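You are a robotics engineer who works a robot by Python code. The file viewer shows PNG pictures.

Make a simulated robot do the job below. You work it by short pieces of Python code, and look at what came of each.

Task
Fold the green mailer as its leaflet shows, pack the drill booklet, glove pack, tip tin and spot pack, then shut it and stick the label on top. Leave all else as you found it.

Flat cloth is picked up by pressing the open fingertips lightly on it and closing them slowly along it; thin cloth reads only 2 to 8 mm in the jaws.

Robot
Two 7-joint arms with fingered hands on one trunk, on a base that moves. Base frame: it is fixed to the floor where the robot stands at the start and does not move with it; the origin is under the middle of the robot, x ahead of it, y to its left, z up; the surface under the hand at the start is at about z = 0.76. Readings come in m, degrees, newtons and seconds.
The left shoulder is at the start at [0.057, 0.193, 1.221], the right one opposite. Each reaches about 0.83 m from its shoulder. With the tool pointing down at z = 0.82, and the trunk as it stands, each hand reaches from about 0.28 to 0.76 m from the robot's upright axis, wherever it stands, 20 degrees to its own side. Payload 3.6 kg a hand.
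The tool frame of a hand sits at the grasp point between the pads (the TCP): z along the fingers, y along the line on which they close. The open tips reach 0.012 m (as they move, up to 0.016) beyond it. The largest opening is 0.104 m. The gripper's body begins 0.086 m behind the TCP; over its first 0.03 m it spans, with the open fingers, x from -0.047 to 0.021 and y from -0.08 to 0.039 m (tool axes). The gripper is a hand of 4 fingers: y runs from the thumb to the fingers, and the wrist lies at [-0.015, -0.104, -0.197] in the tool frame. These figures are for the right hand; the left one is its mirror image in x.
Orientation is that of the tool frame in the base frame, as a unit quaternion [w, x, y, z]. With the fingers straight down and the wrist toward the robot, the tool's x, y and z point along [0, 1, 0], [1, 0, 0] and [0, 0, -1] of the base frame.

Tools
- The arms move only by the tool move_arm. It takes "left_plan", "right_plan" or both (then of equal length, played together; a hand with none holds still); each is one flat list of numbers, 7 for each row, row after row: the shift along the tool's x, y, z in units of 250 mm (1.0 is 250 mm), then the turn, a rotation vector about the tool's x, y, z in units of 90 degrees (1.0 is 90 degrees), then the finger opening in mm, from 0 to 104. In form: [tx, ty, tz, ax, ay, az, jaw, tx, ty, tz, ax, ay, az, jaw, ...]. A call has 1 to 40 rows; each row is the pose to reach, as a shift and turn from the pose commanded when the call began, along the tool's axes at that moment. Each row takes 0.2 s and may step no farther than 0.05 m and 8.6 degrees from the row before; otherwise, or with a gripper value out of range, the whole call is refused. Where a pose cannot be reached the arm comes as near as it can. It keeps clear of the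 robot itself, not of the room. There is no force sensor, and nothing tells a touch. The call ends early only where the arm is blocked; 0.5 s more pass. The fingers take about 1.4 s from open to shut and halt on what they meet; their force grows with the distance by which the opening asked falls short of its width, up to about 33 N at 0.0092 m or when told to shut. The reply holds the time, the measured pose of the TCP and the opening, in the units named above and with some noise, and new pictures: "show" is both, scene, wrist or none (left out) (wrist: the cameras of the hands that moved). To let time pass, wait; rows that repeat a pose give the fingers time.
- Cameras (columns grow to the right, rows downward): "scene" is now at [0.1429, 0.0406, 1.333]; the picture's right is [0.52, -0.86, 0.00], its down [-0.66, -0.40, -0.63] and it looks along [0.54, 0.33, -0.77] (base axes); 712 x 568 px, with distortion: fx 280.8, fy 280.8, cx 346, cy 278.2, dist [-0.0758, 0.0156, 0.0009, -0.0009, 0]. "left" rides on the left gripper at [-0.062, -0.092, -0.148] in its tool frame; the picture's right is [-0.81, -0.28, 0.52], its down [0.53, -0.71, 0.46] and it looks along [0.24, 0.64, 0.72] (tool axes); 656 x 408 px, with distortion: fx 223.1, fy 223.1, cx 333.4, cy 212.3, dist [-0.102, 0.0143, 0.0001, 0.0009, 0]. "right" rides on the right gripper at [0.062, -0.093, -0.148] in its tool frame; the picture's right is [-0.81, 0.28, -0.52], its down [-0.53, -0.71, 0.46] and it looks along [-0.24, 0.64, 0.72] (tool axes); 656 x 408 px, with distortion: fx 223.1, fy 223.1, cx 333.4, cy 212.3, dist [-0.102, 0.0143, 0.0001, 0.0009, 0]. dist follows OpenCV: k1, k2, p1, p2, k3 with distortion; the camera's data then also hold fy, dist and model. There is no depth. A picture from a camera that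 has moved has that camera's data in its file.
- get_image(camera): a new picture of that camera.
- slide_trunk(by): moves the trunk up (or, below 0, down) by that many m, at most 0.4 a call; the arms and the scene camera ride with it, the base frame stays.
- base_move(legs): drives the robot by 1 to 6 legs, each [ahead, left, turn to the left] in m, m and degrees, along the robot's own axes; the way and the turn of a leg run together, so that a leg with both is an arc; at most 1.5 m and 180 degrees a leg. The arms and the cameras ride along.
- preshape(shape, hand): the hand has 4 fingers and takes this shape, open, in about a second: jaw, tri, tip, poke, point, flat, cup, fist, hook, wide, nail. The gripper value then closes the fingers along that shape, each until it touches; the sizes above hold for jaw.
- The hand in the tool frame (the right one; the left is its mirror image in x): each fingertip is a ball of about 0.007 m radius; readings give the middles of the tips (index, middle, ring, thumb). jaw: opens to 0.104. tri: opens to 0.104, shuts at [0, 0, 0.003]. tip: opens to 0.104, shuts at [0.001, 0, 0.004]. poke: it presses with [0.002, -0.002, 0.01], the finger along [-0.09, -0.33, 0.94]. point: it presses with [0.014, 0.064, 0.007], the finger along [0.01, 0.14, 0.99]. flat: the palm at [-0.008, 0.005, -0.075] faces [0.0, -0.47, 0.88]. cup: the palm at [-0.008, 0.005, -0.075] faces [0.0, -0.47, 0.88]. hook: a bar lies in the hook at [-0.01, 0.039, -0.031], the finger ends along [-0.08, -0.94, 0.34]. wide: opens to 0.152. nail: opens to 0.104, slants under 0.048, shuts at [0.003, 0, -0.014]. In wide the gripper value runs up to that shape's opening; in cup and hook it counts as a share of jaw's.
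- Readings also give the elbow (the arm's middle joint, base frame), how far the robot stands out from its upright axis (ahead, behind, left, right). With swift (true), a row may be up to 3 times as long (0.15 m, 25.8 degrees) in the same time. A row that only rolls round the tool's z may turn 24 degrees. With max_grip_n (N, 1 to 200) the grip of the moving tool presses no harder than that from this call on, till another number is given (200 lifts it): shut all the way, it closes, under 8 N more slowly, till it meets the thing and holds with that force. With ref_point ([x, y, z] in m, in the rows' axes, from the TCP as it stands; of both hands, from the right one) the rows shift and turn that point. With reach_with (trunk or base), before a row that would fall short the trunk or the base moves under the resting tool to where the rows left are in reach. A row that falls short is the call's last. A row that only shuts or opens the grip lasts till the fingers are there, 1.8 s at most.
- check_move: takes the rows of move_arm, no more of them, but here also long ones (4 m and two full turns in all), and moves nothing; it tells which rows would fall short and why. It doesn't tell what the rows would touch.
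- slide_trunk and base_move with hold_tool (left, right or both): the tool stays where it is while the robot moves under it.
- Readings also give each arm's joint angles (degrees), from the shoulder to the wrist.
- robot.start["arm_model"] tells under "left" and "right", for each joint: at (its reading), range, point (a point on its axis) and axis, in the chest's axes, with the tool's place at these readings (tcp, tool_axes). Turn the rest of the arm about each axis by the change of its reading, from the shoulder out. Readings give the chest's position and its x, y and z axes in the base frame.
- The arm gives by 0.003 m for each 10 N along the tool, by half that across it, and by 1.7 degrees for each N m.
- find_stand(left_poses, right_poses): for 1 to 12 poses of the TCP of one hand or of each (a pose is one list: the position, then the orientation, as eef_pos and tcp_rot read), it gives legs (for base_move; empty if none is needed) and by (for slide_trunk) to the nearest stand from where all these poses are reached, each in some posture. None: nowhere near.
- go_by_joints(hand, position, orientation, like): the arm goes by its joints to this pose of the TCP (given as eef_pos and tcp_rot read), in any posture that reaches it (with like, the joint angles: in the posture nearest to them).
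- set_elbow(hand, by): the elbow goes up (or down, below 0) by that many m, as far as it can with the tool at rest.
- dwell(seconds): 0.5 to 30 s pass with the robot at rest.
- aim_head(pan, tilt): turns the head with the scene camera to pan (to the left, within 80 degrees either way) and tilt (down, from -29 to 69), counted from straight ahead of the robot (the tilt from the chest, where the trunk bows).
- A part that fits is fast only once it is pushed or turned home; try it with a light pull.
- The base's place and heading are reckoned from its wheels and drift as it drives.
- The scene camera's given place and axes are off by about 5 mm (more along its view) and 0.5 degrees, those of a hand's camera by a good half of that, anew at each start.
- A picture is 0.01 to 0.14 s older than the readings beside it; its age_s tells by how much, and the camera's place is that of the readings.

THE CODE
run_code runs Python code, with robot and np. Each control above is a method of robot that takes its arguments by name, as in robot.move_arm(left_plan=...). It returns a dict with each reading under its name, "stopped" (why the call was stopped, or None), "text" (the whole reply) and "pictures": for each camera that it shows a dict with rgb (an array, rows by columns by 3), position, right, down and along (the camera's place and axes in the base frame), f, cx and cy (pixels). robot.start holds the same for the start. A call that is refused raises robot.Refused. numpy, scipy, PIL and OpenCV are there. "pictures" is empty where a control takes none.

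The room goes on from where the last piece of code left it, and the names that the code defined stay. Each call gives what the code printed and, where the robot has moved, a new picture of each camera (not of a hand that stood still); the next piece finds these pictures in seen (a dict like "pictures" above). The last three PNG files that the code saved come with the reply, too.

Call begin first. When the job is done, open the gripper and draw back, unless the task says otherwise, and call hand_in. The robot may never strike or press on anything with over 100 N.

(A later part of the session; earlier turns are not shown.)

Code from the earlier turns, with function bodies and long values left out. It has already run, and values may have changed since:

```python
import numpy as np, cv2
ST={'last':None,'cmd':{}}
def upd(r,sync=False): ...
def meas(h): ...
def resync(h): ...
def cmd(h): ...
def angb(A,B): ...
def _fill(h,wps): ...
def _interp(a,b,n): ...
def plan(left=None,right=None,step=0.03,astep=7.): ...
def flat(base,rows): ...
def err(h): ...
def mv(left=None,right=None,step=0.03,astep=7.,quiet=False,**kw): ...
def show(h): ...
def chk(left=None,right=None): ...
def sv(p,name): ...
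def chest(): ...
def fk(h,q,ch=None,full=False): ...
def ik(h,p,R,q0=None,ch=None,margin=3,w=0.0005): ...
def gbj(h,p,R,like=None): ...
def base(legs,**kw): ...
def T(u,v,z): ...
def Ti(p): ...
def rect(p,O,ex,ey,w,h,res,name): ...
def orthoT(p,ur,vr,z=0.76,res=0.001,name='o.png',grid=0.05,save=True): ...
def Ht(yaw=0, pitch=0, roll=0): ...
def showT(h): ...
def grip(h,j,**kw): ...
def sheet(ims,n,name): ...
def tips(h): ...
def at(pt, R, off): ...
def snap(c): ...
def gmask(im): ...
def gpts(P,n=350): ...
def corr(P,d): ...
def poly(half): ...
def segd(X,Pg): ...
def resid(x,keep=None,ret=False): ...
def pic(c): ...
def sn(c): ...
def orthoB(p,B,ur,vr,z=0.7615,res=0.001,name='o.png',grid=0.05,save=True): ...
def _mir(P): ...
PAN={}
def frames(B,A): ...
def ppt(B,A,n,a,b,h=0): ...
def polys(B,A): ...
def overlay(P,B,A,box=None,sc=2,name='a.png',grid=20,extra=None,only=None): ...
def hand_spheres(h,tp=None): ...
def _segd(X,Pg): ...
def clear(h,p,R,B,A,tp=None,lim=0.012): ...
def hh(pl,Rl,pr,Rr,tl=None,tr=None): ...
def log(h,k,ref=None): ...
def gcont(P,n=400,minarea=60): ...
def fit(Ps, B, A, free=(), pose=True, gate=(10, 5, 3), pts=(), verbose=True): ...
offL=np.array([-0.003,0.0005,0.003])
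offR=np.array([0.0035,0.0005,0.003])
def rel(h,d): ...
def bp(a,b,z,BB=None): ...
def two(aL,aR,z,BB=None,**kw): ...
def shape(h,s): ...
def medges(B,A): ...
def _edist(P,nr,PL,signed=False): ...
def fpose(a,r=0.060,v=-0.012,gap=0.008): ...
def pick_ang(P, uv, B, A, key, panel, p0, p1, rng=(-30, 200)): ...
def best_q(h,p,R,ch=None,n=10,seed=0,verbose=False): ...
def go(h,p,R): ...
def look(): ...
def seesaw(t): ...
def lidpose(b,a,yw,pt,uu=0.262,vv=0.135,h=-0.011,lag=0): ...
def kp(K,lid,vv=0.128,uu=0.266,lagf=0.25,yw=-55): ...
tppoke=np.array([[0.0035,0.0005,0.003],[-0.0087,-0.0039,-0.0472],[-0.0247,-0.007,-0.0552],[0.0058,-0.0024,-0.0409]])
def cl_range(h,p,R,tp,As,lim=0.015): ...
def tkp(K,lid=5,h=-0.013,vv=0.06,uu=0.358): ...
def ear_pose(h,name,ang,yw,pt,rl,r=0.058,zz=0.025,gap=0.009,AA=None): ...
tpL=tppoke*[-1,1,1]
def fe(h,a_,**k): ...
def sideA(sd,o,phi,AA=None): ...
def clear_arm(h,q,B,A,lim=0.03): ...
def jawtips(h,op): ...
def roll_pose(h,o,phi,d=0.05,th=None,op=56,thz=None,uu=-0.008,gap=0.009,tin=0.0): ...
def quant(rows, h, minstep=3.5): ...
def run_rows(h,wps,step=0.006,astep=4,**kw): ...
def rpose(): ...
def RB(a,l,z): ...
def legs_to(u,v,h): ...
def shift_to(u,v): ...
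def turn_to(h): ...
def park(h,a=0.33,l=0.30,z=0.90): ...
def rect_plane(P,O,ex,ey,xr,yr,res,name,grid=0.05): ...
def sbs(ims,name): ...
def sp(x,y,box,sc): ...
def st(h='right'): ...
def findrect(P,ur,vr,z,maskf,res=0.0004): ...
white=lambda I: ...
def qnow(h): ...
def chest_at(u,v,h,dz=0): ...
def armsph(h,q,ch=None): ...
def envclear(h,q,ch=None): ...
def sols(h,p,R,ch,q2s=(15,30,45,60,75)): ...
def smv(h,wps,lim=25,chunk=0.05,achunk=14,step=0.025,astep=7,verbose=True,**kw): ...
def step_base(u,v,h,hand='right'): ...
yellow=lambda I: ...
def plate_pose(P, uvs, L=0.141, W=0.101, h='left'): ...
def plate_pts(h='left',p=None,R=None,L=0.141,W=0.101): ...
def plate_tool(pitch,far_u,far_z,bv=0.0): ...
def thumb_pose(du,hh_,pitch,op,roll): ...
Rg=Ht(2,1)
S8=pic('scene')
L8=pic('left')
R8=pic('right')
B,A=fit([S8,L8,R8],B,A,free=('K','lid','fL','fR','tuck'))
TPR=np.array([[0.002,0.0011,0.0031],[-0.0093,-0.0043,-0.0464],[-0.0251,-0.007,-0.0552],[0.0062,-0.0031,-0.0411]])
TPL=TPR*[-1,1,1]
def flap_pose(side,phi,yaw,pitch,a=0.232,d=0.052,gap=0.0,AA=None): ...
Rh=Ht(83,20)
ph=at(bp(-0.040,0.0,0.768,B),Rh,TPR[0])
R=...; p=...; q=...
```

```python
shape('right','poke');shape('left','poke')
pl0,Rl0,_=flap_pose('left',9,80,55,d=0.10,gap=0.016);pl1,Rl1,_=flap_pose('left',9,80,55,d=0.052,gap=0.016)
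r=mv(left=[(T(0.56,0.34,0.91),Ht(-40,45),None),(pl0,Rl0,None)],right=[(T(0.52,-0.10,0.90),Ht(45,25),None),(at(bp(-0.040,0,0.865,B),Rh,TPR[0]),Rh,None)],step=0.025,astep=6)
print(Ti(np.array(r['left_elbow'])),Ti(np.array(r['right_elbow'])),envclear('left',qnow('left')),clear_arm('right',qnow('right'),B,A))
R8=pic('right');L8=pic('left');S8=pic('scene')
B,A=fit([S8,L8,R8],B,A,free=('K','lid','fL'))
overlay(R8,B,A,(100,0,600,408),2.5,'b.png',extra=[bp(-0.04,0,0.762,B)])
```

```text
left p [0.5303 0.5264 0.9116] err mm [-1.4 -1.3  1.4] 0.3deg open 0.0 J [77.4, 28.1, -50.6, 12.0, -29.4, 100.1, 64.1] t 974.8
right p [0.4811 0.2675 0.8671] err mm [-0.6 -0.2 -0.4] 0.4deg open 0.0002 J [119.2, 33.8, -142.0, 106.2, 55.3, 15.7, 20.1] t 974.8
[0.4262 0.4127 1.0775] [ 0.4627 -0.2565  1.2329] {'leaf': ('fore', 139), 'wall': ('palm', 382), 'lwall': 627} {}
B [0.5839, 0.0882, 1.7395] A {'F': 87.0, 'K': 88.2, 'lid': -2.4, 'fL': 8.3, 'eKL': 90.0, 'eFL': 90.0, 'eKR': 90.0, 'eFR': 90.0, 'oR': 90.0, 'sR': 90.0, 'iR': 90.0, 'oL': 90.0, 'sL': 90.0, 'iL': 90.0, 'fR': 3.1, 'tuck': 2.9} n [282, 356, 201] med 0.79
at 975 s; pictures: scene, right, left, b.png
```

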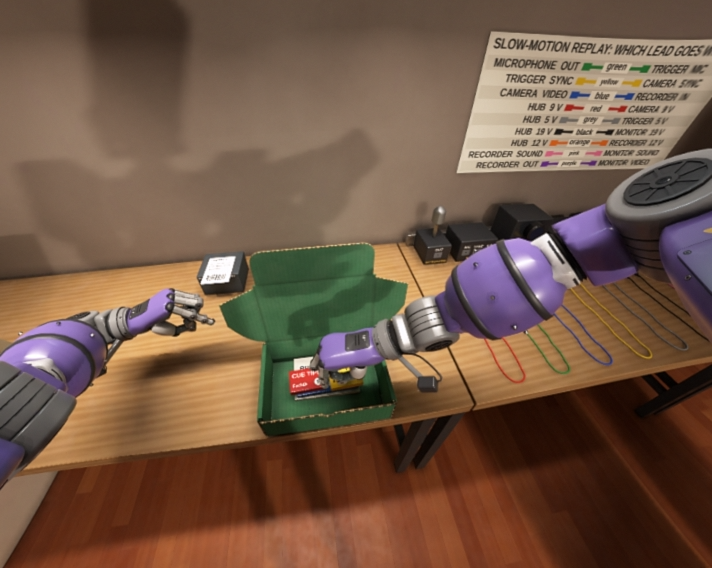

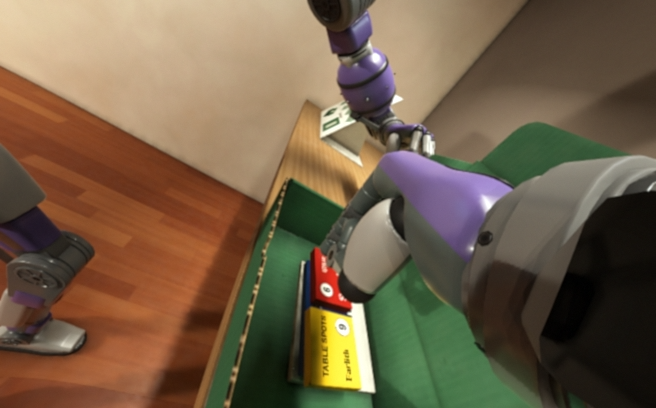

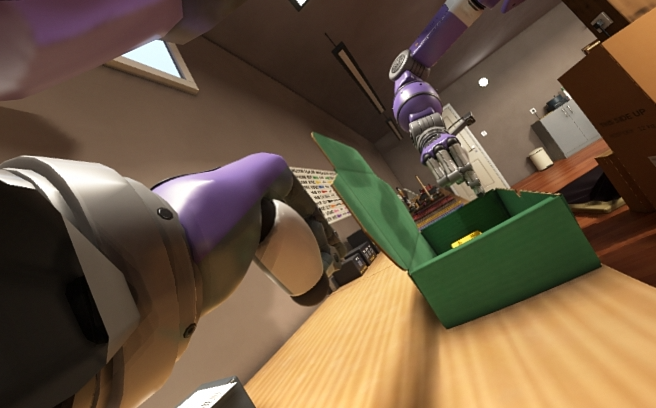

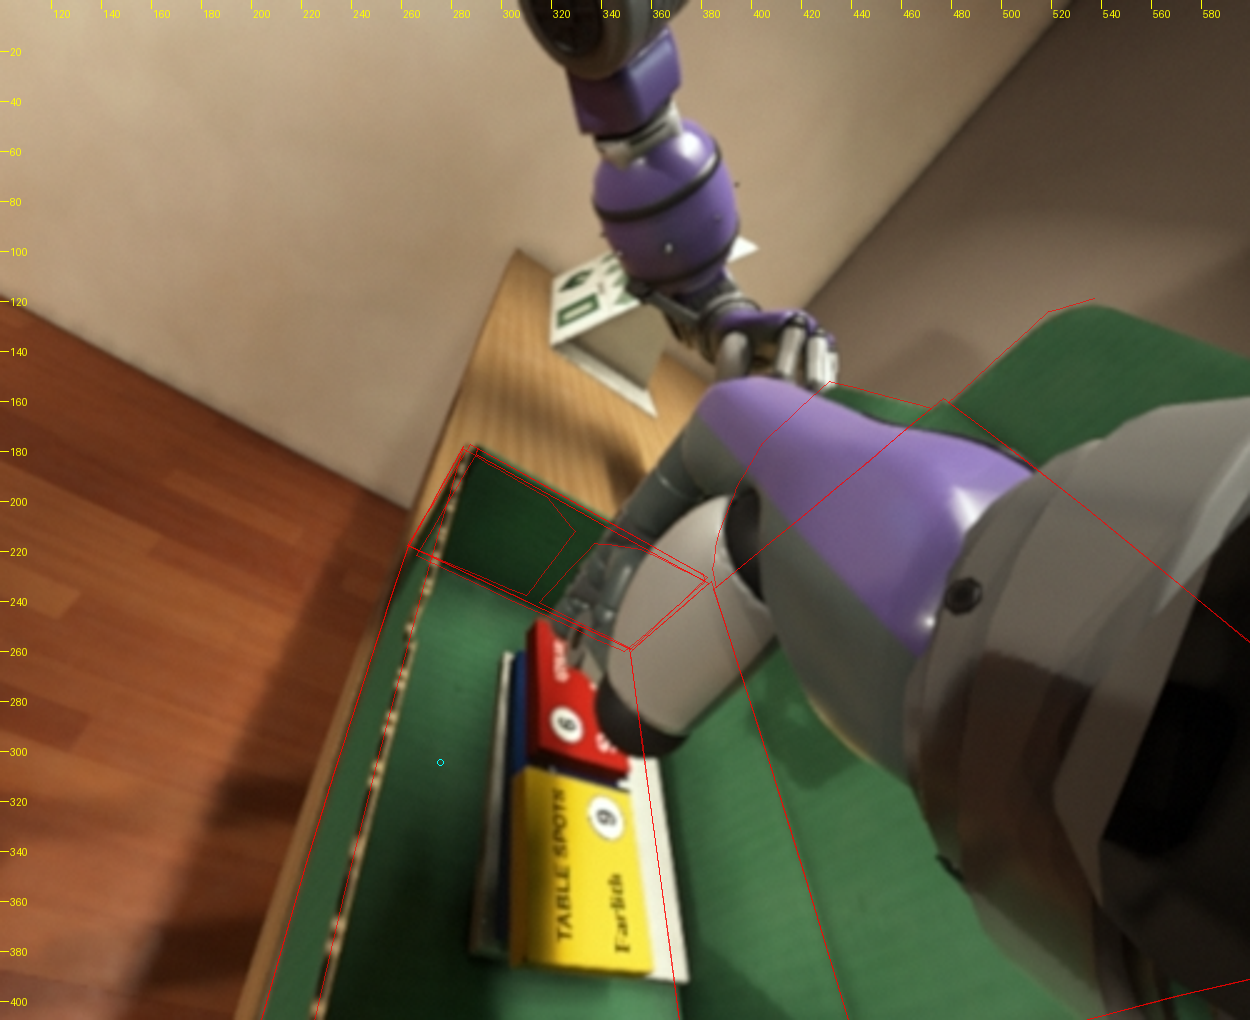

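```python
A['K']=85.5;A['lid']=1.0;B[0]=0.583;B[2]=1.5
r=upd(robot.set_elbow(hand='right',by=-0.15));print(qnow('right'),Ti(np.array(r['right_elbow'])))
def press(h,R,du,dv,z=0.7625):
    tp=np.array(ST['last'][h+'_fingertips'][0])
    mv(**{h:[(at(bp(du,dv,0.778,B),R,tp),R,None)]},step=0.015,quiet=True)
    r=mv(**{h:[(at(bp(du,dv,z,B),R,tp),R,None)]},step=0.004,quiet=True)
    print(h,'tip',tips(h)[0],'err',np.round(Ti(err(h)[0])*1000,1),ST['last'][h+'_fingertips'][0]);return r
press('right',Rh,-0.040,0.0)
pl1,Rl1,_=flap_pose('left',9,78,55,d=0.052,gap=0.016)
r=mv(left=[(pl1,Rl1,None)],step=0.015)
way=[flap_pose('left',ph_,y,55)[:2] for ph_,y in ((9,76),(20,72),(30,68),(42,62))]
r=mv(left=way,step=0.005,astep=3);print(tips('left')[0],Ti(err('left')[0]),tips('right')[0])
S8=pic('scene');L8=pic('left');R8=pic('right')
A2=dict(A);A2['fL']=35
B2,A2=fit([S8,L8,R8],B,A2,free=('lid','fL'))
sbs([overlay(S8,B2,A2,(190,210,440,460),3,'a.png'),overlay(L8,B2,A2,(250,50,600,380),2.2,'a.png')],'a.png')
```

```text
[ 88.3  47.9 -98.2 106.3 -68.   21.  125.9] [ 0.4024 -0.3122  1.126 ]
right tip [0.544  0.0861 0.7686] err [-0.2 -0.8  6.4] [0.0019, 0.0005, 0.0035]
left p [0.5557 0.4865 0.9075] err mm [ 0.3  1.4 -2.3] 0.2deg open 0.0 J [69.2, 33.1, -49.3, 36.7, -26.8, 82.4, 69.1] t 982.2
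left p [0.5171 0.4597 0.9114] err mm [ 0.1  1.2 -1.1] 0.5deg open 0.0 J [44.3, 49.3, -39.7, 80.8, -18.6, 46.9, 67.3] t 985.1
[0.6414 0.2523 0.9083] [ 0.0005  0.0011 -0.0011] [0.5418 0.0833 0.7695]
B [0.5829, 0.0883, 1.0397] A {'F': 87.0, 'K': 85.5, 'lid': 9.3, 'fL': 33.6, 'eKL': 90.0, 'eFL': 90.0, 'eKR': 90.0, 'eFR': 90.0, 'oR': 90.0, 'sR': 90.0, 'iR': 90.0, 'oL': 90.0, 'sL': 90.0, 'iL': 90.0, 'fR': 3.1, 'tuck': 2.9} n [250, 335, 198] med 0.82
at 985 s; pictures: scene, right, left, a.png
```

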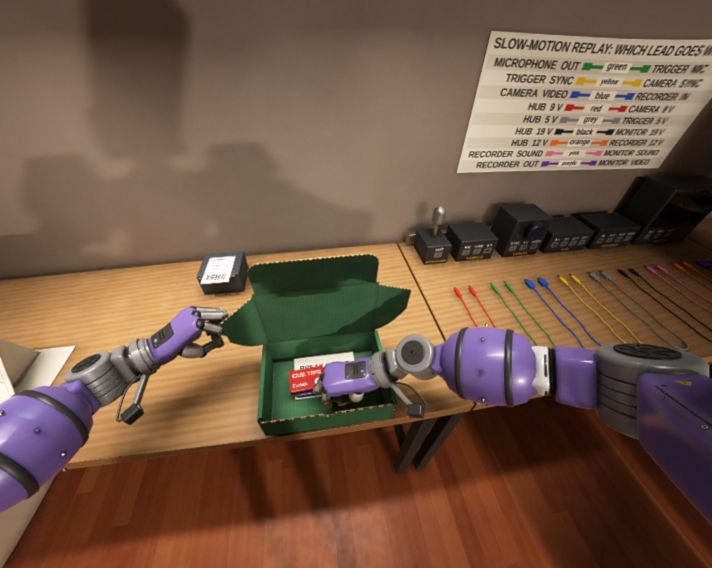

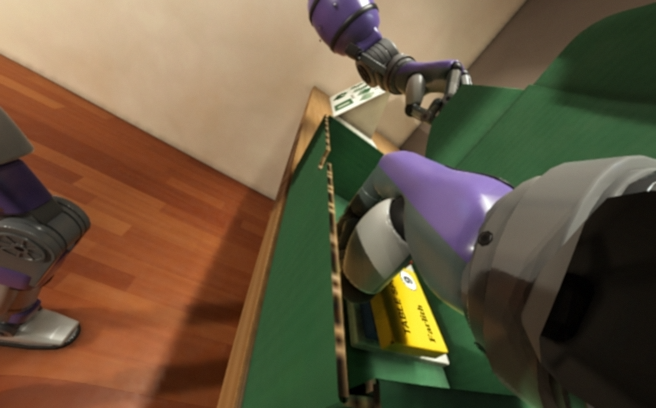

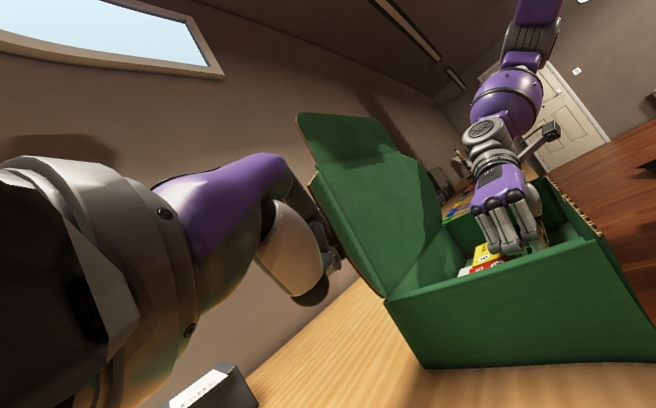

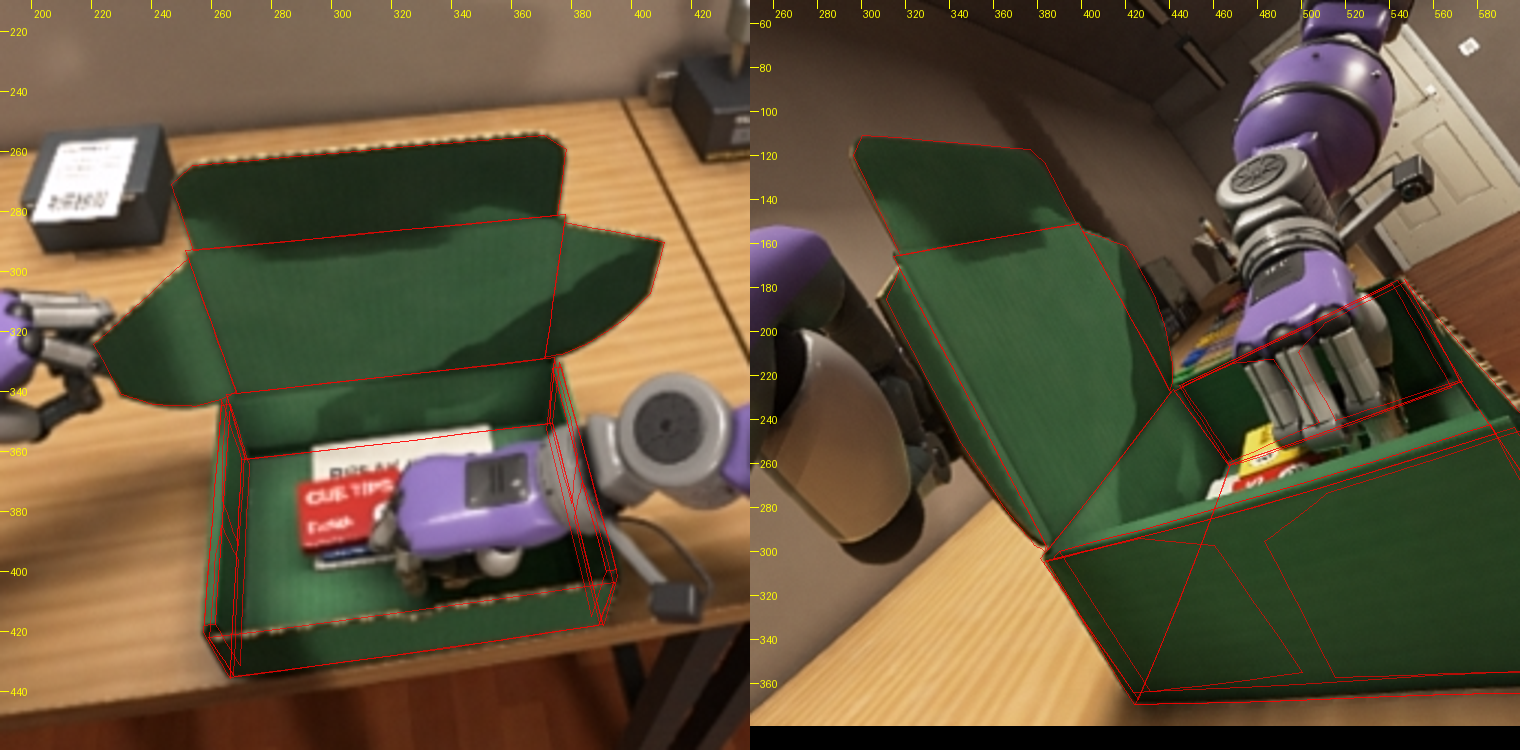

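```python
def Awith(**k):
    a=dict(A);a.update(k);return a
way=[flap_pose('left',ph_,y,55,AA=Awith(lid=l))[:2] for ph_,y,l in ((45,60,7),(60,55,6),(75,50,5),(92,47,4))]
r=mv(left=way,step=0.005,astep=3);print(tips('left')[0],Ti(err('left')[0]),tips('right')[0],ST['last']['left_fingertips'][0])
S8=pic('scene');L8=pic('left');R8=pic('right')
B2,A2=fit([S8,L8,R8],B,Awith(fL=90,lid=4),free=('lid','fL'))
sbs([overlay(S8,B2,A2,(190,210,440,460),3,'a.png'),overlay(R8,B2,A2,(300,0,650,330),2.2,'a.png')],'a.png')
```

```text
left p [0.5052 0.4144 0.9112] err mm [ 0.8  1.5 -0.2] 0.3deg open 0.0 J [26.3, 47.5, -30.1, 103.1, -15.1, 19.5, 56.6] t 988.1
[0.6176 0.2119 0.9108] [ 0.0013  0.0011 -0.0002] [0.5433 0.0822 0.7702] [-0.002, 0.0015, 0.0028]
B [0.5834, 0.0863, 0.9911] A {'F': 87.0, 'K': 85.5, 'lid': 8.0, 'fL': 89.5, 'eKL': 90.0, 'eFL': 90.0, 'eKR': 90.0, 'eFR': 90.0, 'oR': 90.0, 'sR': 90.0, 'iR': 90.0, 'oL': 90.0, 'sL': 90.0, 'iL': 90.0, 'fR': 3.1, 'tuck': 2.9} n [281, 228, 183] med 0.94
at 988 s; pictures: scene, left, a.png
```

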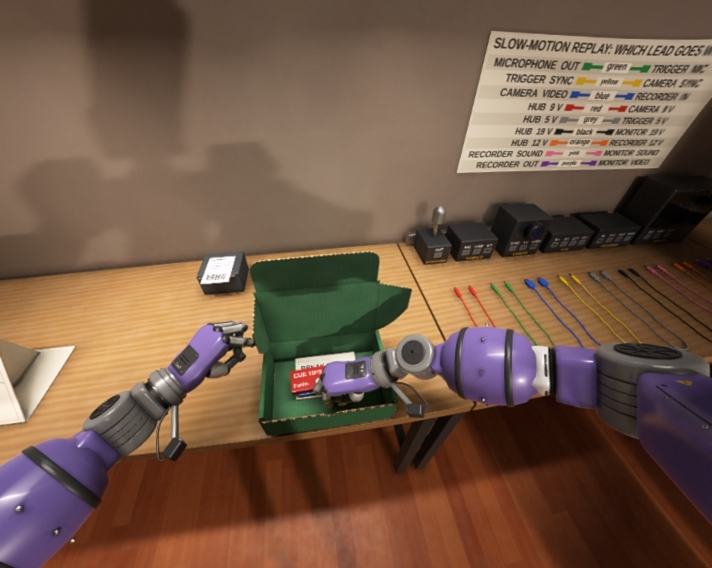

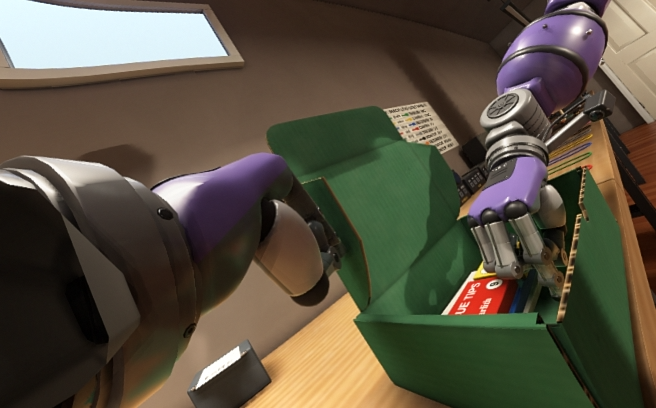

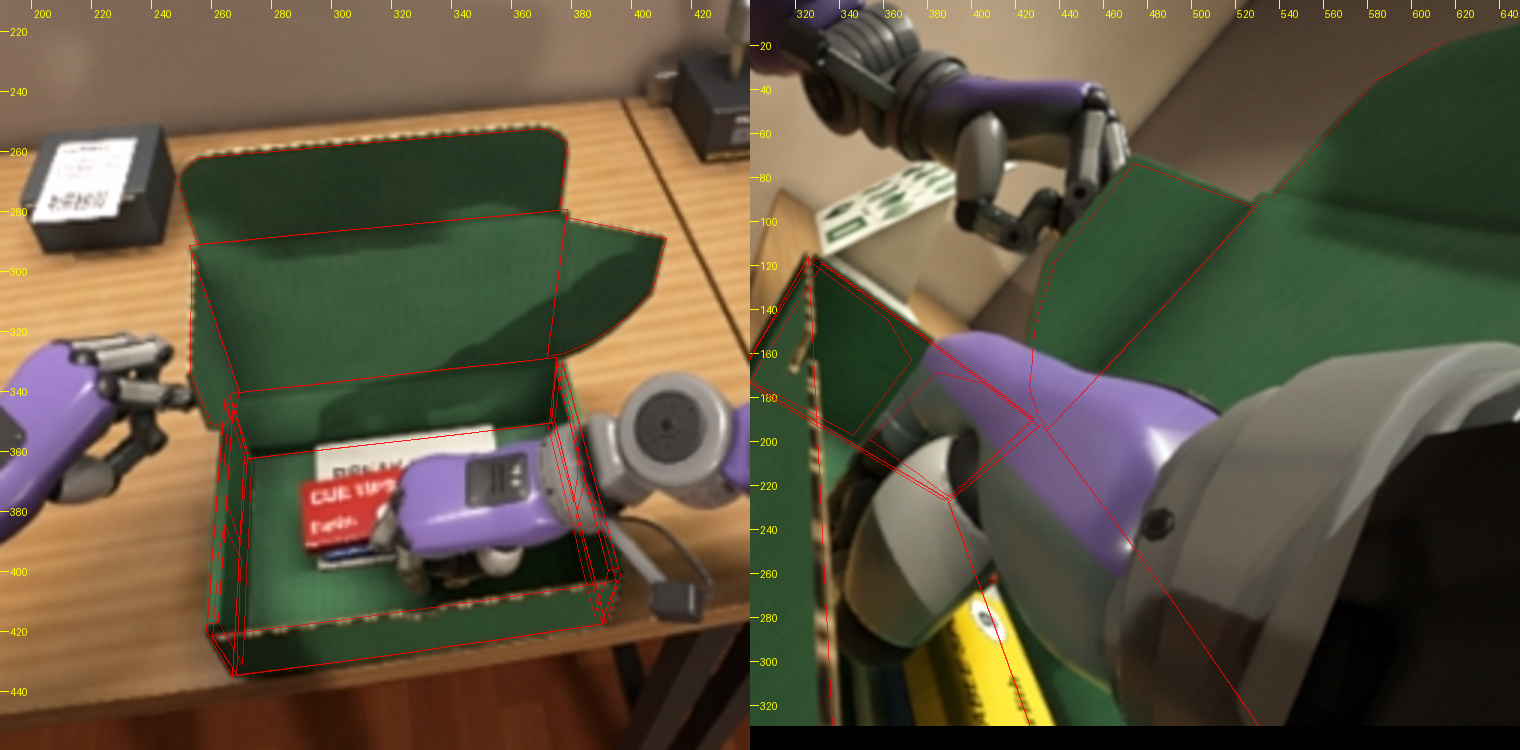

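```python
B=B2
way=[flap_pose('left',ph_,y,55,AA=Awith(lid=l))[:2] for ph_,y,l in ((102,46,7),(113,45,6))]
r=mv(left=way,step=0.004,astep=3);print(tips('left')[0],Ti(err('left')[0]),tips('right')[0])
S8=pic('scene');L8=pic('left');R8=pic('right')
B2,A2=fit([S8,L8,R8],B,Awith(fL=110,lid=6),free=('lid','fL'))
i1=overlay(S8,B2,A2,(190,210,440,460),3,'a.png')
way=[flap_pose('left',ph_,y,55,AA=Awith(lid=l))[:2] for ph_,y,l in ((90,46,6),(60,45,6))]
r=mv(left=way+[(way[-1][0]+T(-0.01,0.04,0),None,None)],step=0.008,astep=3)
S8=pic('scene');L8=pic('left');R8=pic('right')
B2,A2=fit([S8,L8,R8],B2,Awith(fL=72,lid=4),free=('lid','fL'))
sbs([i1,overlay(S8,B2,A2,(190,210,440,460),3,'a.png')],'a.png')
```

```text
left p [0.5127 0.3951 0.9094] err mm [ 0.7  2.2 -0.2] 0.2deg open 0.0 J [26.0, 44.4, -30.9, 104.7, -16.2, 15.5, 54.8] t 990.1
[0.6199 0.1897 0.9101] [ 0.0014  0.0018 -0.0002] [0.5411 0.0789 0.771 ]
B [0.58, 0.0822, 1.1816] A {'F': 87.0, 'K': 85.5, 'lid': 5.9, 'fL': 112.8, 'eKL': 90.0, 'eFL': 90.0, 'eKR': 90.0, 'eFR': 90.0, 'oR': 90.0, 'sR': 90.0, 'iR': 90.0, 'oL': 90.0, 'sL': 90.0, 'iL': 90.0, 'fR': 3.1, 'tuck': 2.9} n [255, 249, 217] med 1.01
left p [0.4826 0.474  0.9083] err mm [ 0.5  0.4 -1.5] 0.2deg open 0.0 J [21.8, 51.6, -23.3, 98.2, -11.1, 28.1, 55.7] t 993.2
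B [0.581, 0.0832, 1.1513] A {'F': 87.0, 'K': 85.5, 'lid': 4.9, 'fL': 75.2, 'eKL': 90.0, 'eFL': 90.0, 'eKR': 90.0, 'eFR': 90.0, 'oR': 90.0, 'sR': 90.0, 'iR': 90.0, 'oL': 90.0, 'sL': 90.0, 'iL': 90.0, 'fR': 3.1, 'tuck': 2.9} n [277, 265, 216] med 0.77
at 993 s; pictures: scene, left, a.png
```

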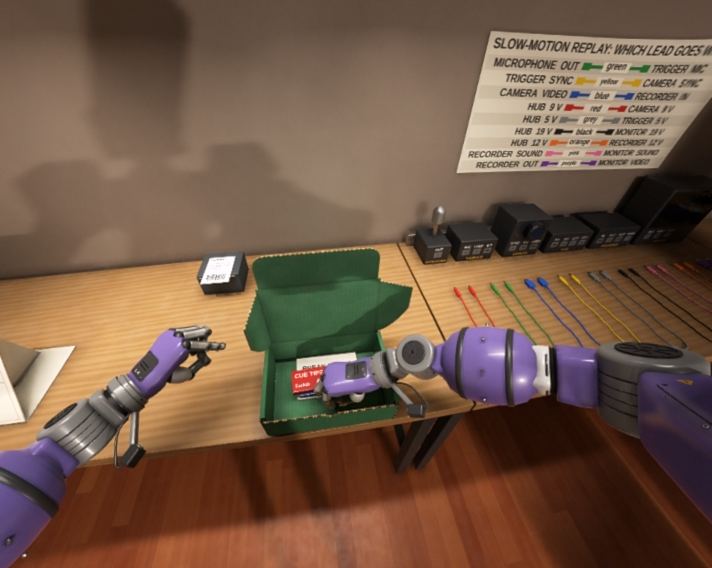

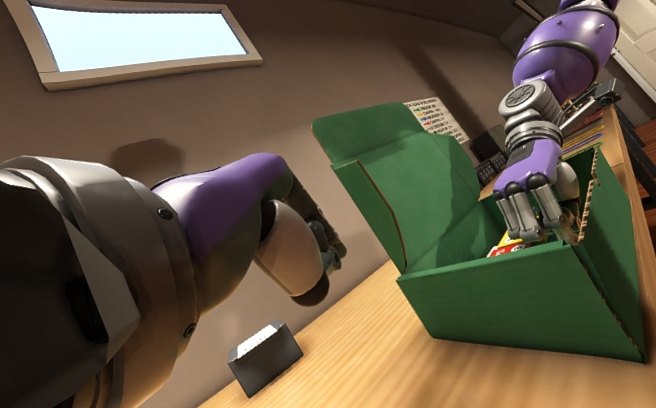

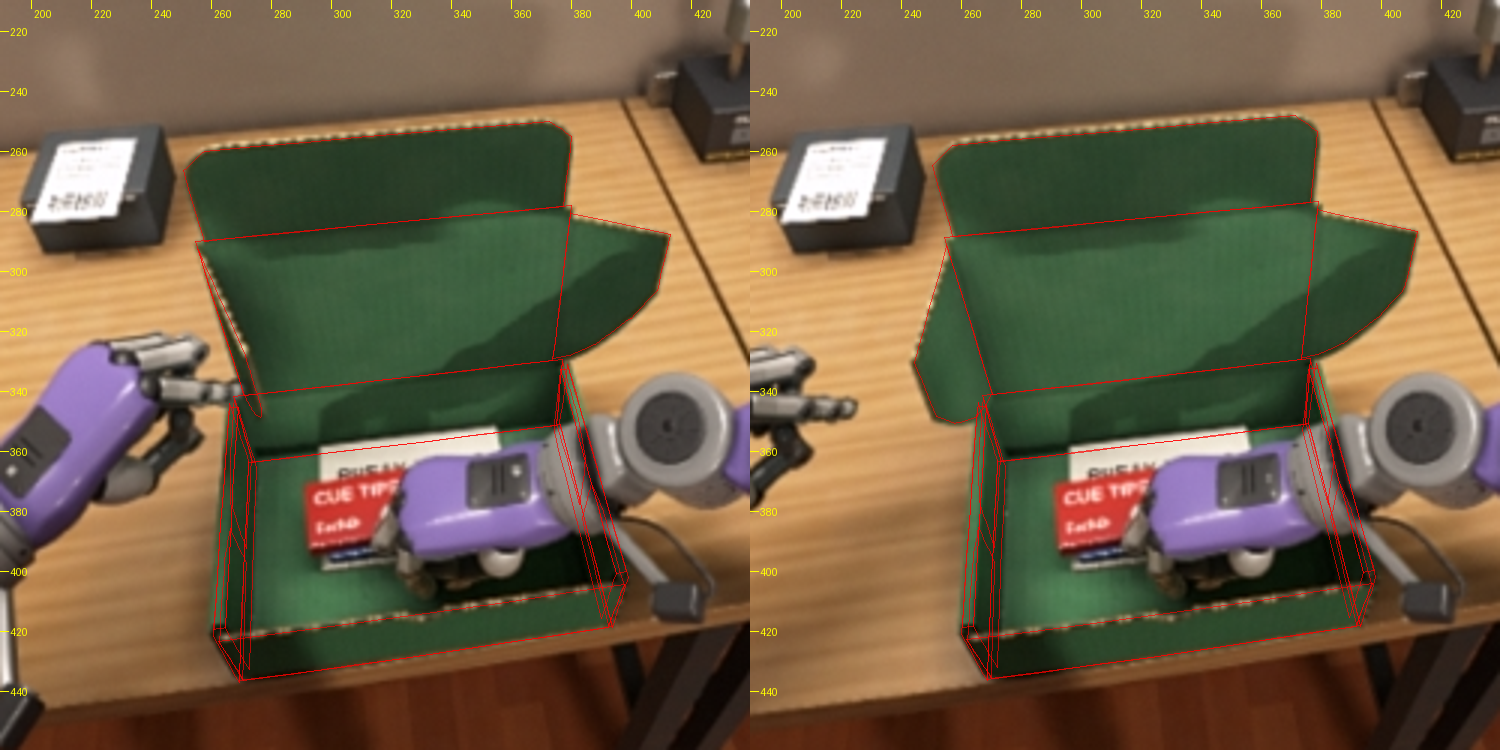

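```python
B,A=B2,A2
r=mv(right=[(rel('right',(0,0,0.02)),None,None)],step=0.007,quiet=True)
r=mv(right=[(rel('right',(0,0,0.085)),None,None),(T(0.53,-0.16,0.90),Ht(50,40),None)],step=0.025,quiet=True)
print(qnow('right'),Ti(np.array(r['right_elbow'])))
Rq=Ht(-15,40)
r=mv(left=[(T(0.50,0.27,0.90),Ht(-35,45),None),(at(bp(-0.125,0.04,0.87,B),Rq,TPL[0]),Rq,None),(at(bp(-0.11,0.0,0.785,B),Rq,TPL[0]),Rq,None)],step=0.025)
print(clear('left',*meas('left'),B,A,TPL,lim=0.03))
r=mv(left=[(at(bp(-0.052,0.0,0.785,B),Rq,TPL[0]),Rq,None)],step=0.005);print(tips('left')[0])
r=mv(left=[(rel('left',(-0.03,0,0.0)),None,None),(rel('left',(-0.04,0.03,0.09)),None,None)],step=0.02,quiet=True)
shift_to(0.185,0.085)
S8=pic('scene');L8=pic('left');R8=pic('right')
B2,A2=fit([S8,L8,R8],[B[0]+0.04,B[1],B[2]],A,free=('lid','fL','fR'))
overlay(S8,B2,A2,(190,210,460,480),4,'a.png')
```

```text
[  0.3  83.4 -21.3 109.2  22.4  31.3  33.6] [ 0.2039 -0.4127  1.1698]
left p [0.4119 0.24   0.7846] err mm [ 0.4  0.3 -2.1] 0.1deg open 0.0 J [-1.1, 17.4, -43.3, 110.8, -82.8, -30.2, 83.9] t 1002.5
{'f0-base': 27, 'f0-F': 17, 'f1p-F': 15, 'f1-F': 17, 'f2p-F': 13, 'f2-F': 15, 'f0-table': 17}
left p [0.4665 0.2621 0.7863] err mm [ 0.9  1.4 -0.4] 0.1deg open 0.0 J [7.0, 15.2, -40.9, 106.8, -70.9, -27.8, 75.9] t 1005.2
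[0.5299 0.0824 0.7844]
None [0.1425, 0.1411, 21.1] [0.428, 0.26, 0.384, 0.566]
robot T [0.1823 0.0835 1.    ]
B [0.6318, 0.0831, -0.1341] A {'F': 87.0, 'K': 85.5, 'lid': 5.2, 'fL': 74.8, 'eKL': 90.0, 'eFL': 90.0, 'eKR': 90.0, 'eFR': 90.0, 'oR': 90.0, 'sR': 90.0, 'iR': 90.0, 'oL': 90.0, 'sL': 90.0, 'iL': 90.0, 'fR': 5.4, 'tuck': 2.9} n [288, 289, 390] med 0.48
at 1009 s; pictures: scene, right, left, a.png
```

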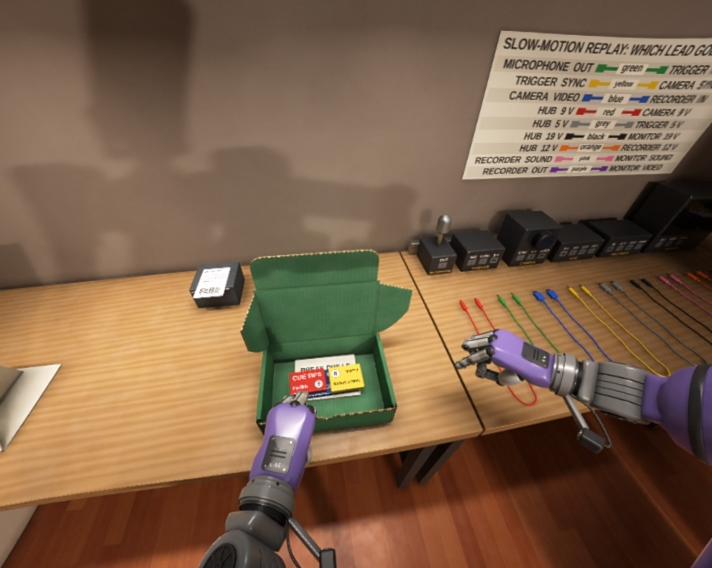

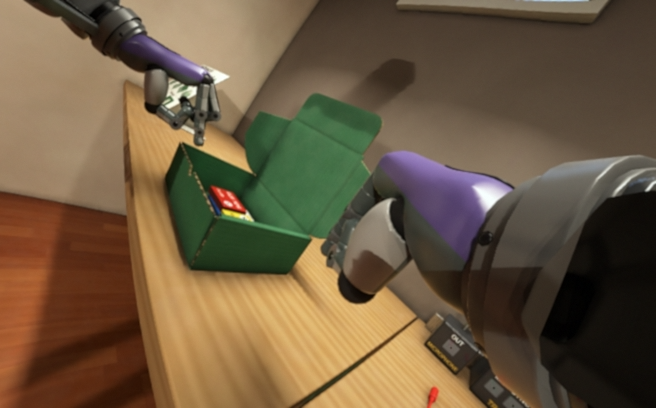

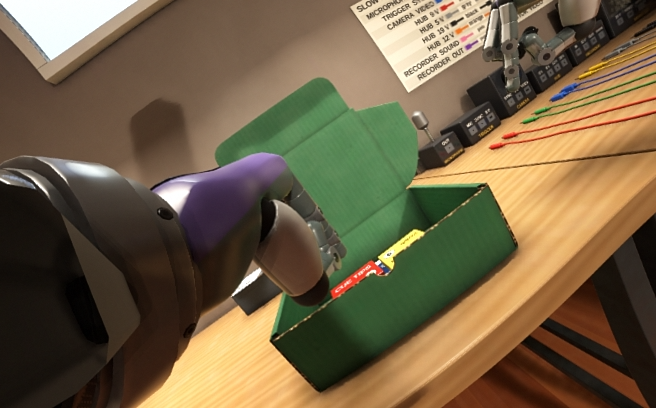

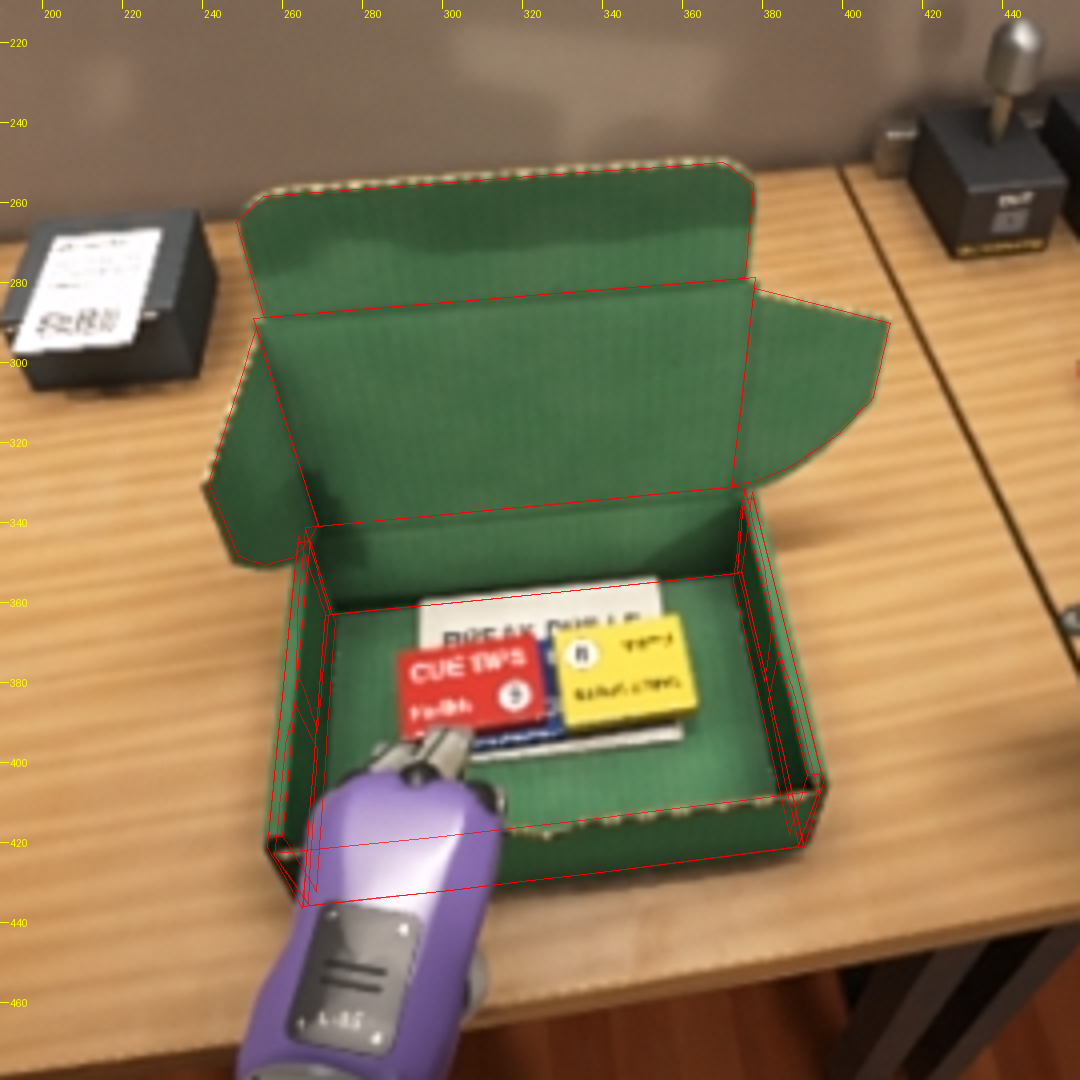

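```python
B,A=B2,A2
Rh=Ht(-83+B[2],20);ph=at(bp(-0.040,0.0,0.768,B),Rh,TPL[0]);phh=at(bp(-0.040,0,0.868,B),Rh,TPL[0])
print(clear('left',ph,Rh,B,A,TPL,lim=0.02),clear('left',phh,Rh,B,A,TPL,lim=0.02))
pr0,Rr0,_=flap_pose('right',5,78,55,d=0.095,gap=0.016);pr1,Rr1,_=flap_pose('right',5,78,55,d=0.052,gap=0.016)
print(chk(right=[(pr0,Rr0,None),(pr1,Rr1,None)]))
r=mv(left=[(T(0.56,0.13,0.89),Ht(-50,28),None),(phh,Rh,None)],right=[(T(0.66,-0.17,0.91),Ht(65,50),None),(pr0,Rr0,None)],step=0.025,astep=6)
print(Ti(np.array(r['left_elbow'])),Ti(np.array(r['right_elbow'])),envclear('left',qnow('left')),clear_arm('left',qnow('left'),B,A))
```

```text
{'f0-base': -1, 'thp-F': 20, 'flange-eFL': 19, 'flange-oL': 16, 'flange-sL': 16, 'flange-iL': 16, 'f0-table': 2} {}
every row is in reach
right fingertips at the last pose, as now bent (base frame): [[0.722, 0.172, 0.91], [0.739, 0.13, 0.934], [0.756, 0.124, 0.937], [0.724, 0.133, 0.932]]
left p [0.5286 0.2848 0.8717] err mm [0.6 0.5 1.2] 0.1deg open 0.0 J [120.7, 30.3, -142.9, 105.9, 57.2, 17.1, 19.4] t 1011.7
right p [0.735  0.1273 0.9111] err mm [-1.7 -1.3 -0. ] 0.4deg open 0.0002 J [70.3, 36.4, -49.1, 29.6, -25.5, 91.4, 67.5] t 1011.7
[0.5104 0.4249 1.2419] [ 0.4549 -0.2717  1.0601] {'leaf': ('fore', 361), 'wall': ('wrist', 455), 'lwall': 725} {}
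at 1012 s; pictures: scene, right, left
```

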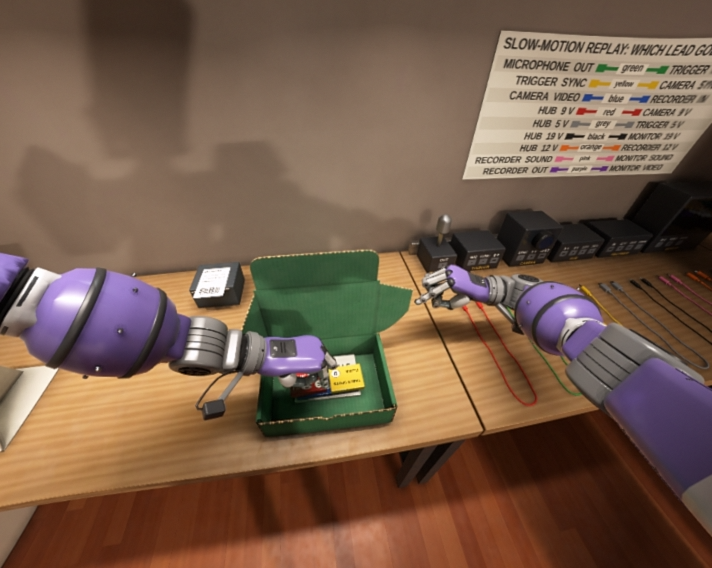

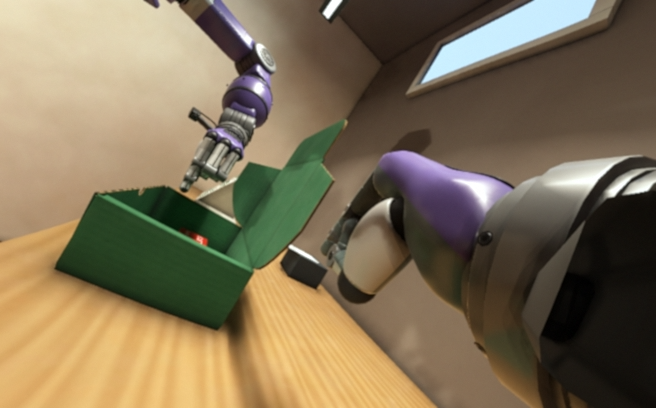

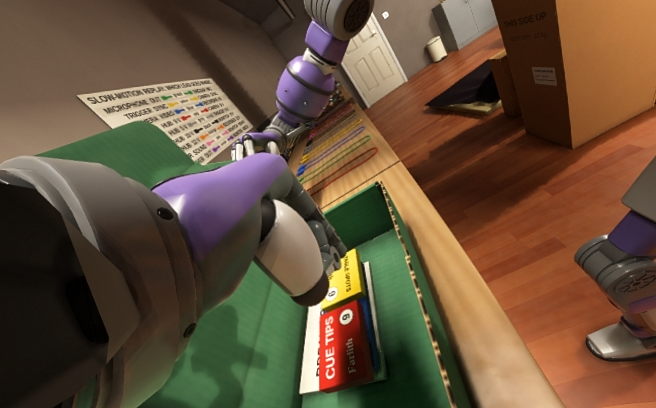

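```python
r=upd(robot.set_elbow(hand='left',by=-0.15));print(qnow('left'),Ti(np.array(r['left_elbow'])))
press('left',Rh,-0.040,0.0)
r=mv(right=[(pr1,Rr1,None)],step=0.015,quiet=True)
way=[flap_pose('right',ph_,y,55,AA=Awith(lid=l))[:2] for ph_,y,l in ((5,76,5),(20,72,6),(30,68,8),(45,61,10))]
r=mv(right=way,step=0.005,astep=3);print(tips('right')[0],tips('left')[0])
S8=pic('scene');L8=pic('left');R8=pic('right')
B2,A2=fit([S8,L8,R8],B,Awith(fR=40,lid=11),free=('lid','fR'))
i1=overlay(S8,B2,A2,(210,210,460,460),3,'a.png')
if A2['fR']>25 and A2['lid']<20:
    way=[flap_pose('right',ph_,y,55,AA=Awith(lid=l))[:2] for ph_,y,l in ((60,55,9),(75,50,8),(92,47,8))]
    r=mv(right=way,step=0.005,astep=3);print(tips('right')[0],tips('left')[0])
    S8=pic('scene');L8=pic('left');R8=pic('right')
    B2,A2=fit([S8,L8,R8],B,Awith(fR=88,lid=9),free=('lid','fR'))
sbs([i1,overlay(S8,B2,A2,(210,210,460,460),3,'a.png')],'a.png')
```

```text
[  90.4   45.3 -100.   105.8  -66.4   20.9  124.9] [0.453  0.4825 1.1296]
left tip [0.5921 0.085  0.7682] err [-0.2 -0.1  6. ] [-0.0022, -0.0012, 0.0028]
right p [0.6665 0.1589 0.9082] err mm [-1.3 -1.9  0.5] 0.4deg open 0.0002 J [38.6, 53.3, -37.4, 84.9, -14.5, 46.0, 63.4] t 1021.7
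[ 0.6813 -0.075   0.9085] [0.5944 0.0828 0.7683]
B [0.631, 0.0822, -0.7112] A {'F': 87.0, 'K': 85.5, 'lid': 18.8, 'fL': 74.8, 'eKL': 90.0, 'eFL': 90.0, 'eKR': 90.0, 'eFR': 90.0, 'oR': 90.0, 'sR': 90.0, 'iR': 90.0, 'oL': 90.0, 'sL': 90.0, 'iL': 90.0, 'fR': 31.9, 'tuck': 2.9} n [252, 198, 336] med 0.75
right p [0.6354 0.1856 0.9088] err mm [-1.3 -2.3  1.2] 0.3deg open 0.0002 J [21.8, 49.9, -27.2, 104.0, -10.2, 21.8, 52.2] t 1024.2
[ 0.6619 -0.0393  0.9078] [0.5937 0.0818 0.7688]
B [0.6319, 0.0817, 0.4607] A {'F': 87.0, 'K': 85.5, 'lid': 14.1, 'fL': 74.8, 'eKL': 90.0, 'eFL': 90.0, 'eKR': 90.0, 'eFR': 90.0, 'oR': 90.0, 'sR': 90.0, 'iR': 90.0, 'oL': 90.0, 'sL': 90.0, 'iL': 90.0, 'fR': 87.0, 'tuck': 2.9} n [220, 154, 175] med 0.85
at 1024 s; pictures: scene, right, left, a.png
```

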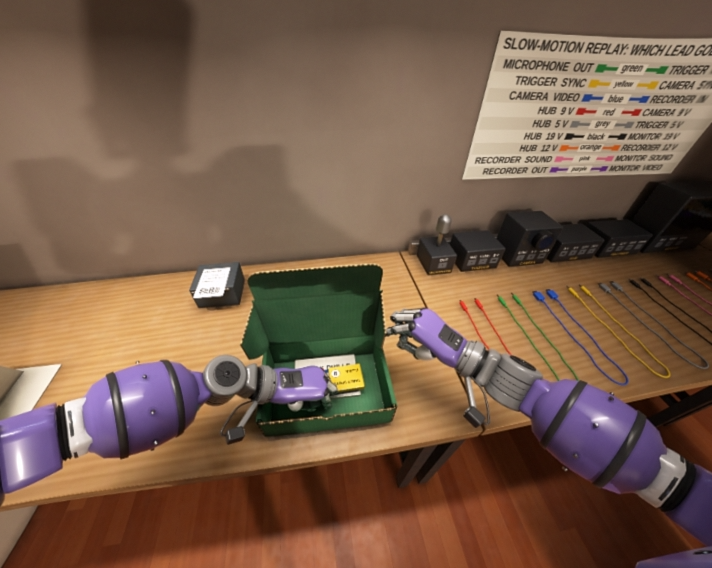

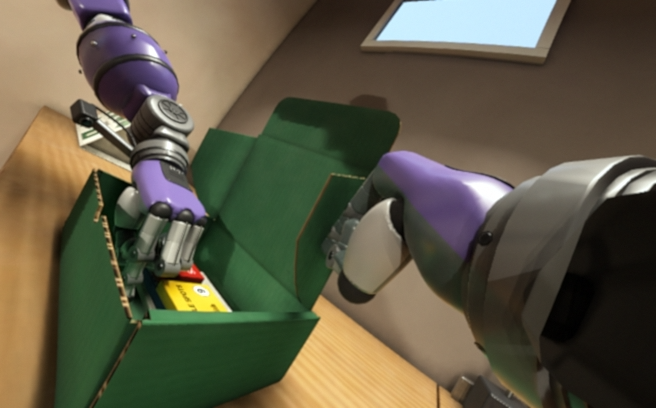

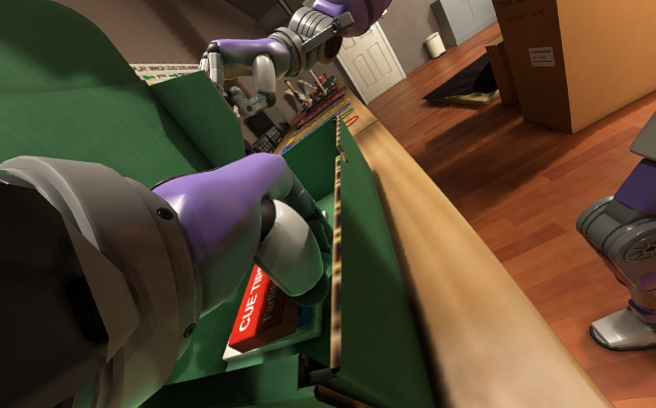

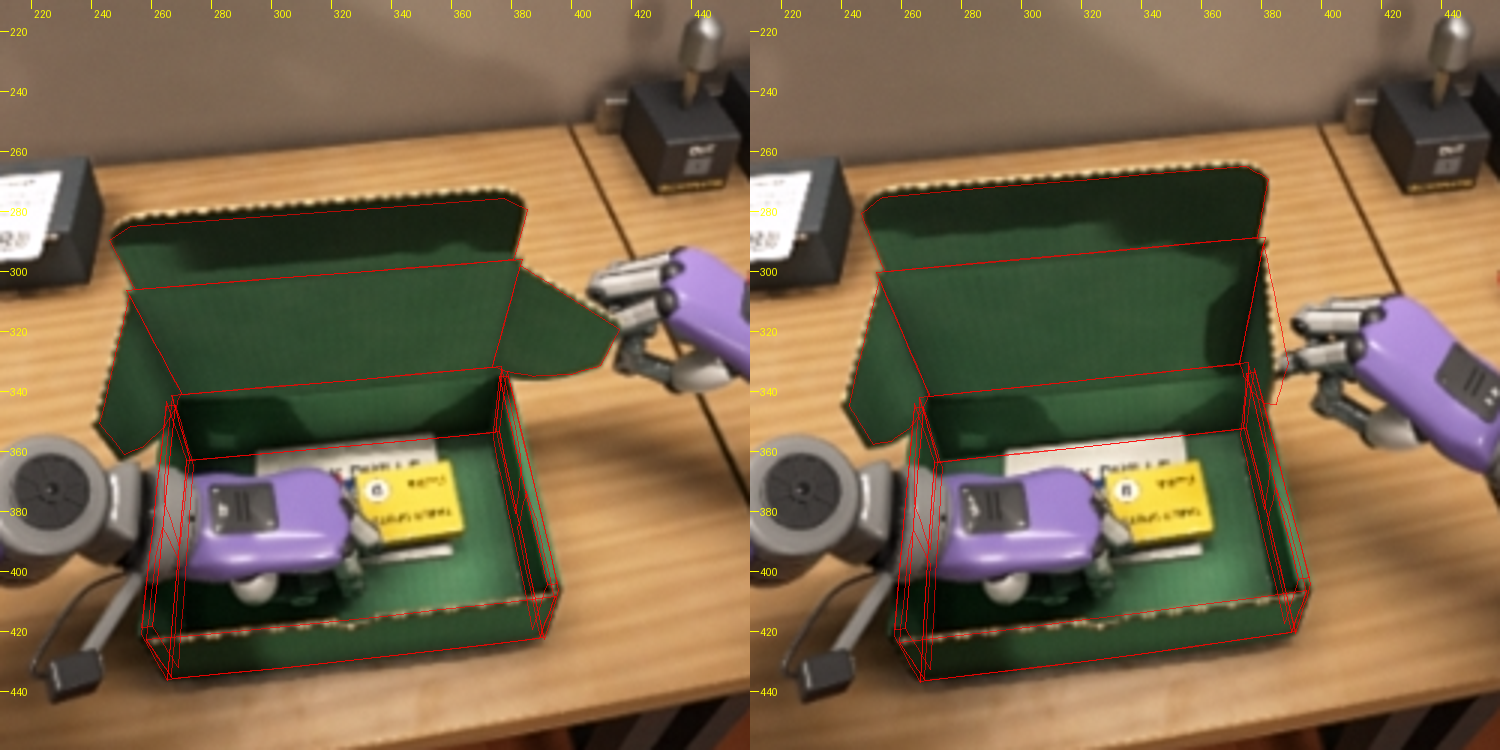

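```python
B=[0.6318,0.0825,0.0]
way=[flap_pose('right',ph_,y,55,AA=Awith(lid=l))[:2] for ph_,y,l in ((101,46,11),(111,45,10))]
r=mv(right=way,step=0.004,astep=3);print(tips('right')[0],tips('left')[0])
S8=pic('scene');L8=pic('left');R8=pic('right')
B2,A2=fit([S8,L8,R8],B,Awith(fR=112,lid=11),free=('lid','fR'))
i1=overlay(S8,B2,A2,(210,210,460,460),3,'a.png')
way=[flap_pose('right',ph_,y,55,AA=Awith(lid=l))[:2] for ph_,y,l in ((90,46,10),(60,45,10))]
r=mv(right=way+[(way[-1][0]+T(-0.02,-0.06,0),None,None)],step=0.01,astep=3)
r=mv(left=[(rel('left',(0,0,0.02)),None,None)],step=0.007,quiet=True)
r=mv(left=[(rel('left',(-0.01,0,0.085)),None,None),(T(0.54,0.30,0.90),Ht(-45,40),None)],step=0.025,quiet=True)
S8=pic('scene');L8=pic('left');R8=pic('right')
B2,A2=fit([S8,L8,R8],B2,Awith(fR=74,lid=10),free=('lid','fR','fL','tuck'))
sbs([i1,overlay(S8,B2,A2,(210,210,460,460),3,'a.png')],'a.png')
```

```text
right p [0.6274 0.2007 0.9061] err mm [-2.1 -2.6  0.4] 0.4deg open 0.0002 J [20.7, 47.1, -27.1, 106.2, -11.0, 17.7, 50.0] t 1026.0
[ 0.6564 -0.0245  0.903 ] [0.5937 0.0815 0.7687]
B [0.6313, 0.0815, 0.548] A {'F': 87.0, 'K': 85.5, 'lid': 9.0, 'fL': 74.8, 'eKL': 90.0, 'eFL': 90.0, 'eKR': 90.0, 'eFR': 90.0, 'oR': 90.0, 'sR': 90.0, 'iR': 90.0, 'oL': 90.0, 'sL': 90.0, 'iL': 90.0, 'fR': 106.3, 'tuck': 2.9} n [268, 193, 182] med 0.79
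right p [0.656  0.1019 0.9064] err mm [-0.6 -0.5 -0.3] 0.2deg open 0.0002 J [12.9, 56.1, -16.8, 99.0, -4.5, 32.7, 51.3] t 1029.1
B [0.6329, 0.0823, -0.209] A {'F': 87.0, 'K': 85.5, 'lid': 8.9, 'fL': 74.3, 'eKL': 90.0, 'eFL': 90.0, 'eKR': 90.0, 'eFR': 90.0, 'oR': 90.0, 'sR': 90.0, 'iR': 90.0, 'oL': 90.0, 'sL': 90.0, 'iL': 90.0, 'fR': 73.2, 'tuck': -2.5} n [321, 346, 319] med 0.62
at 1034 s; pictures: scene, right, left, a.png
```

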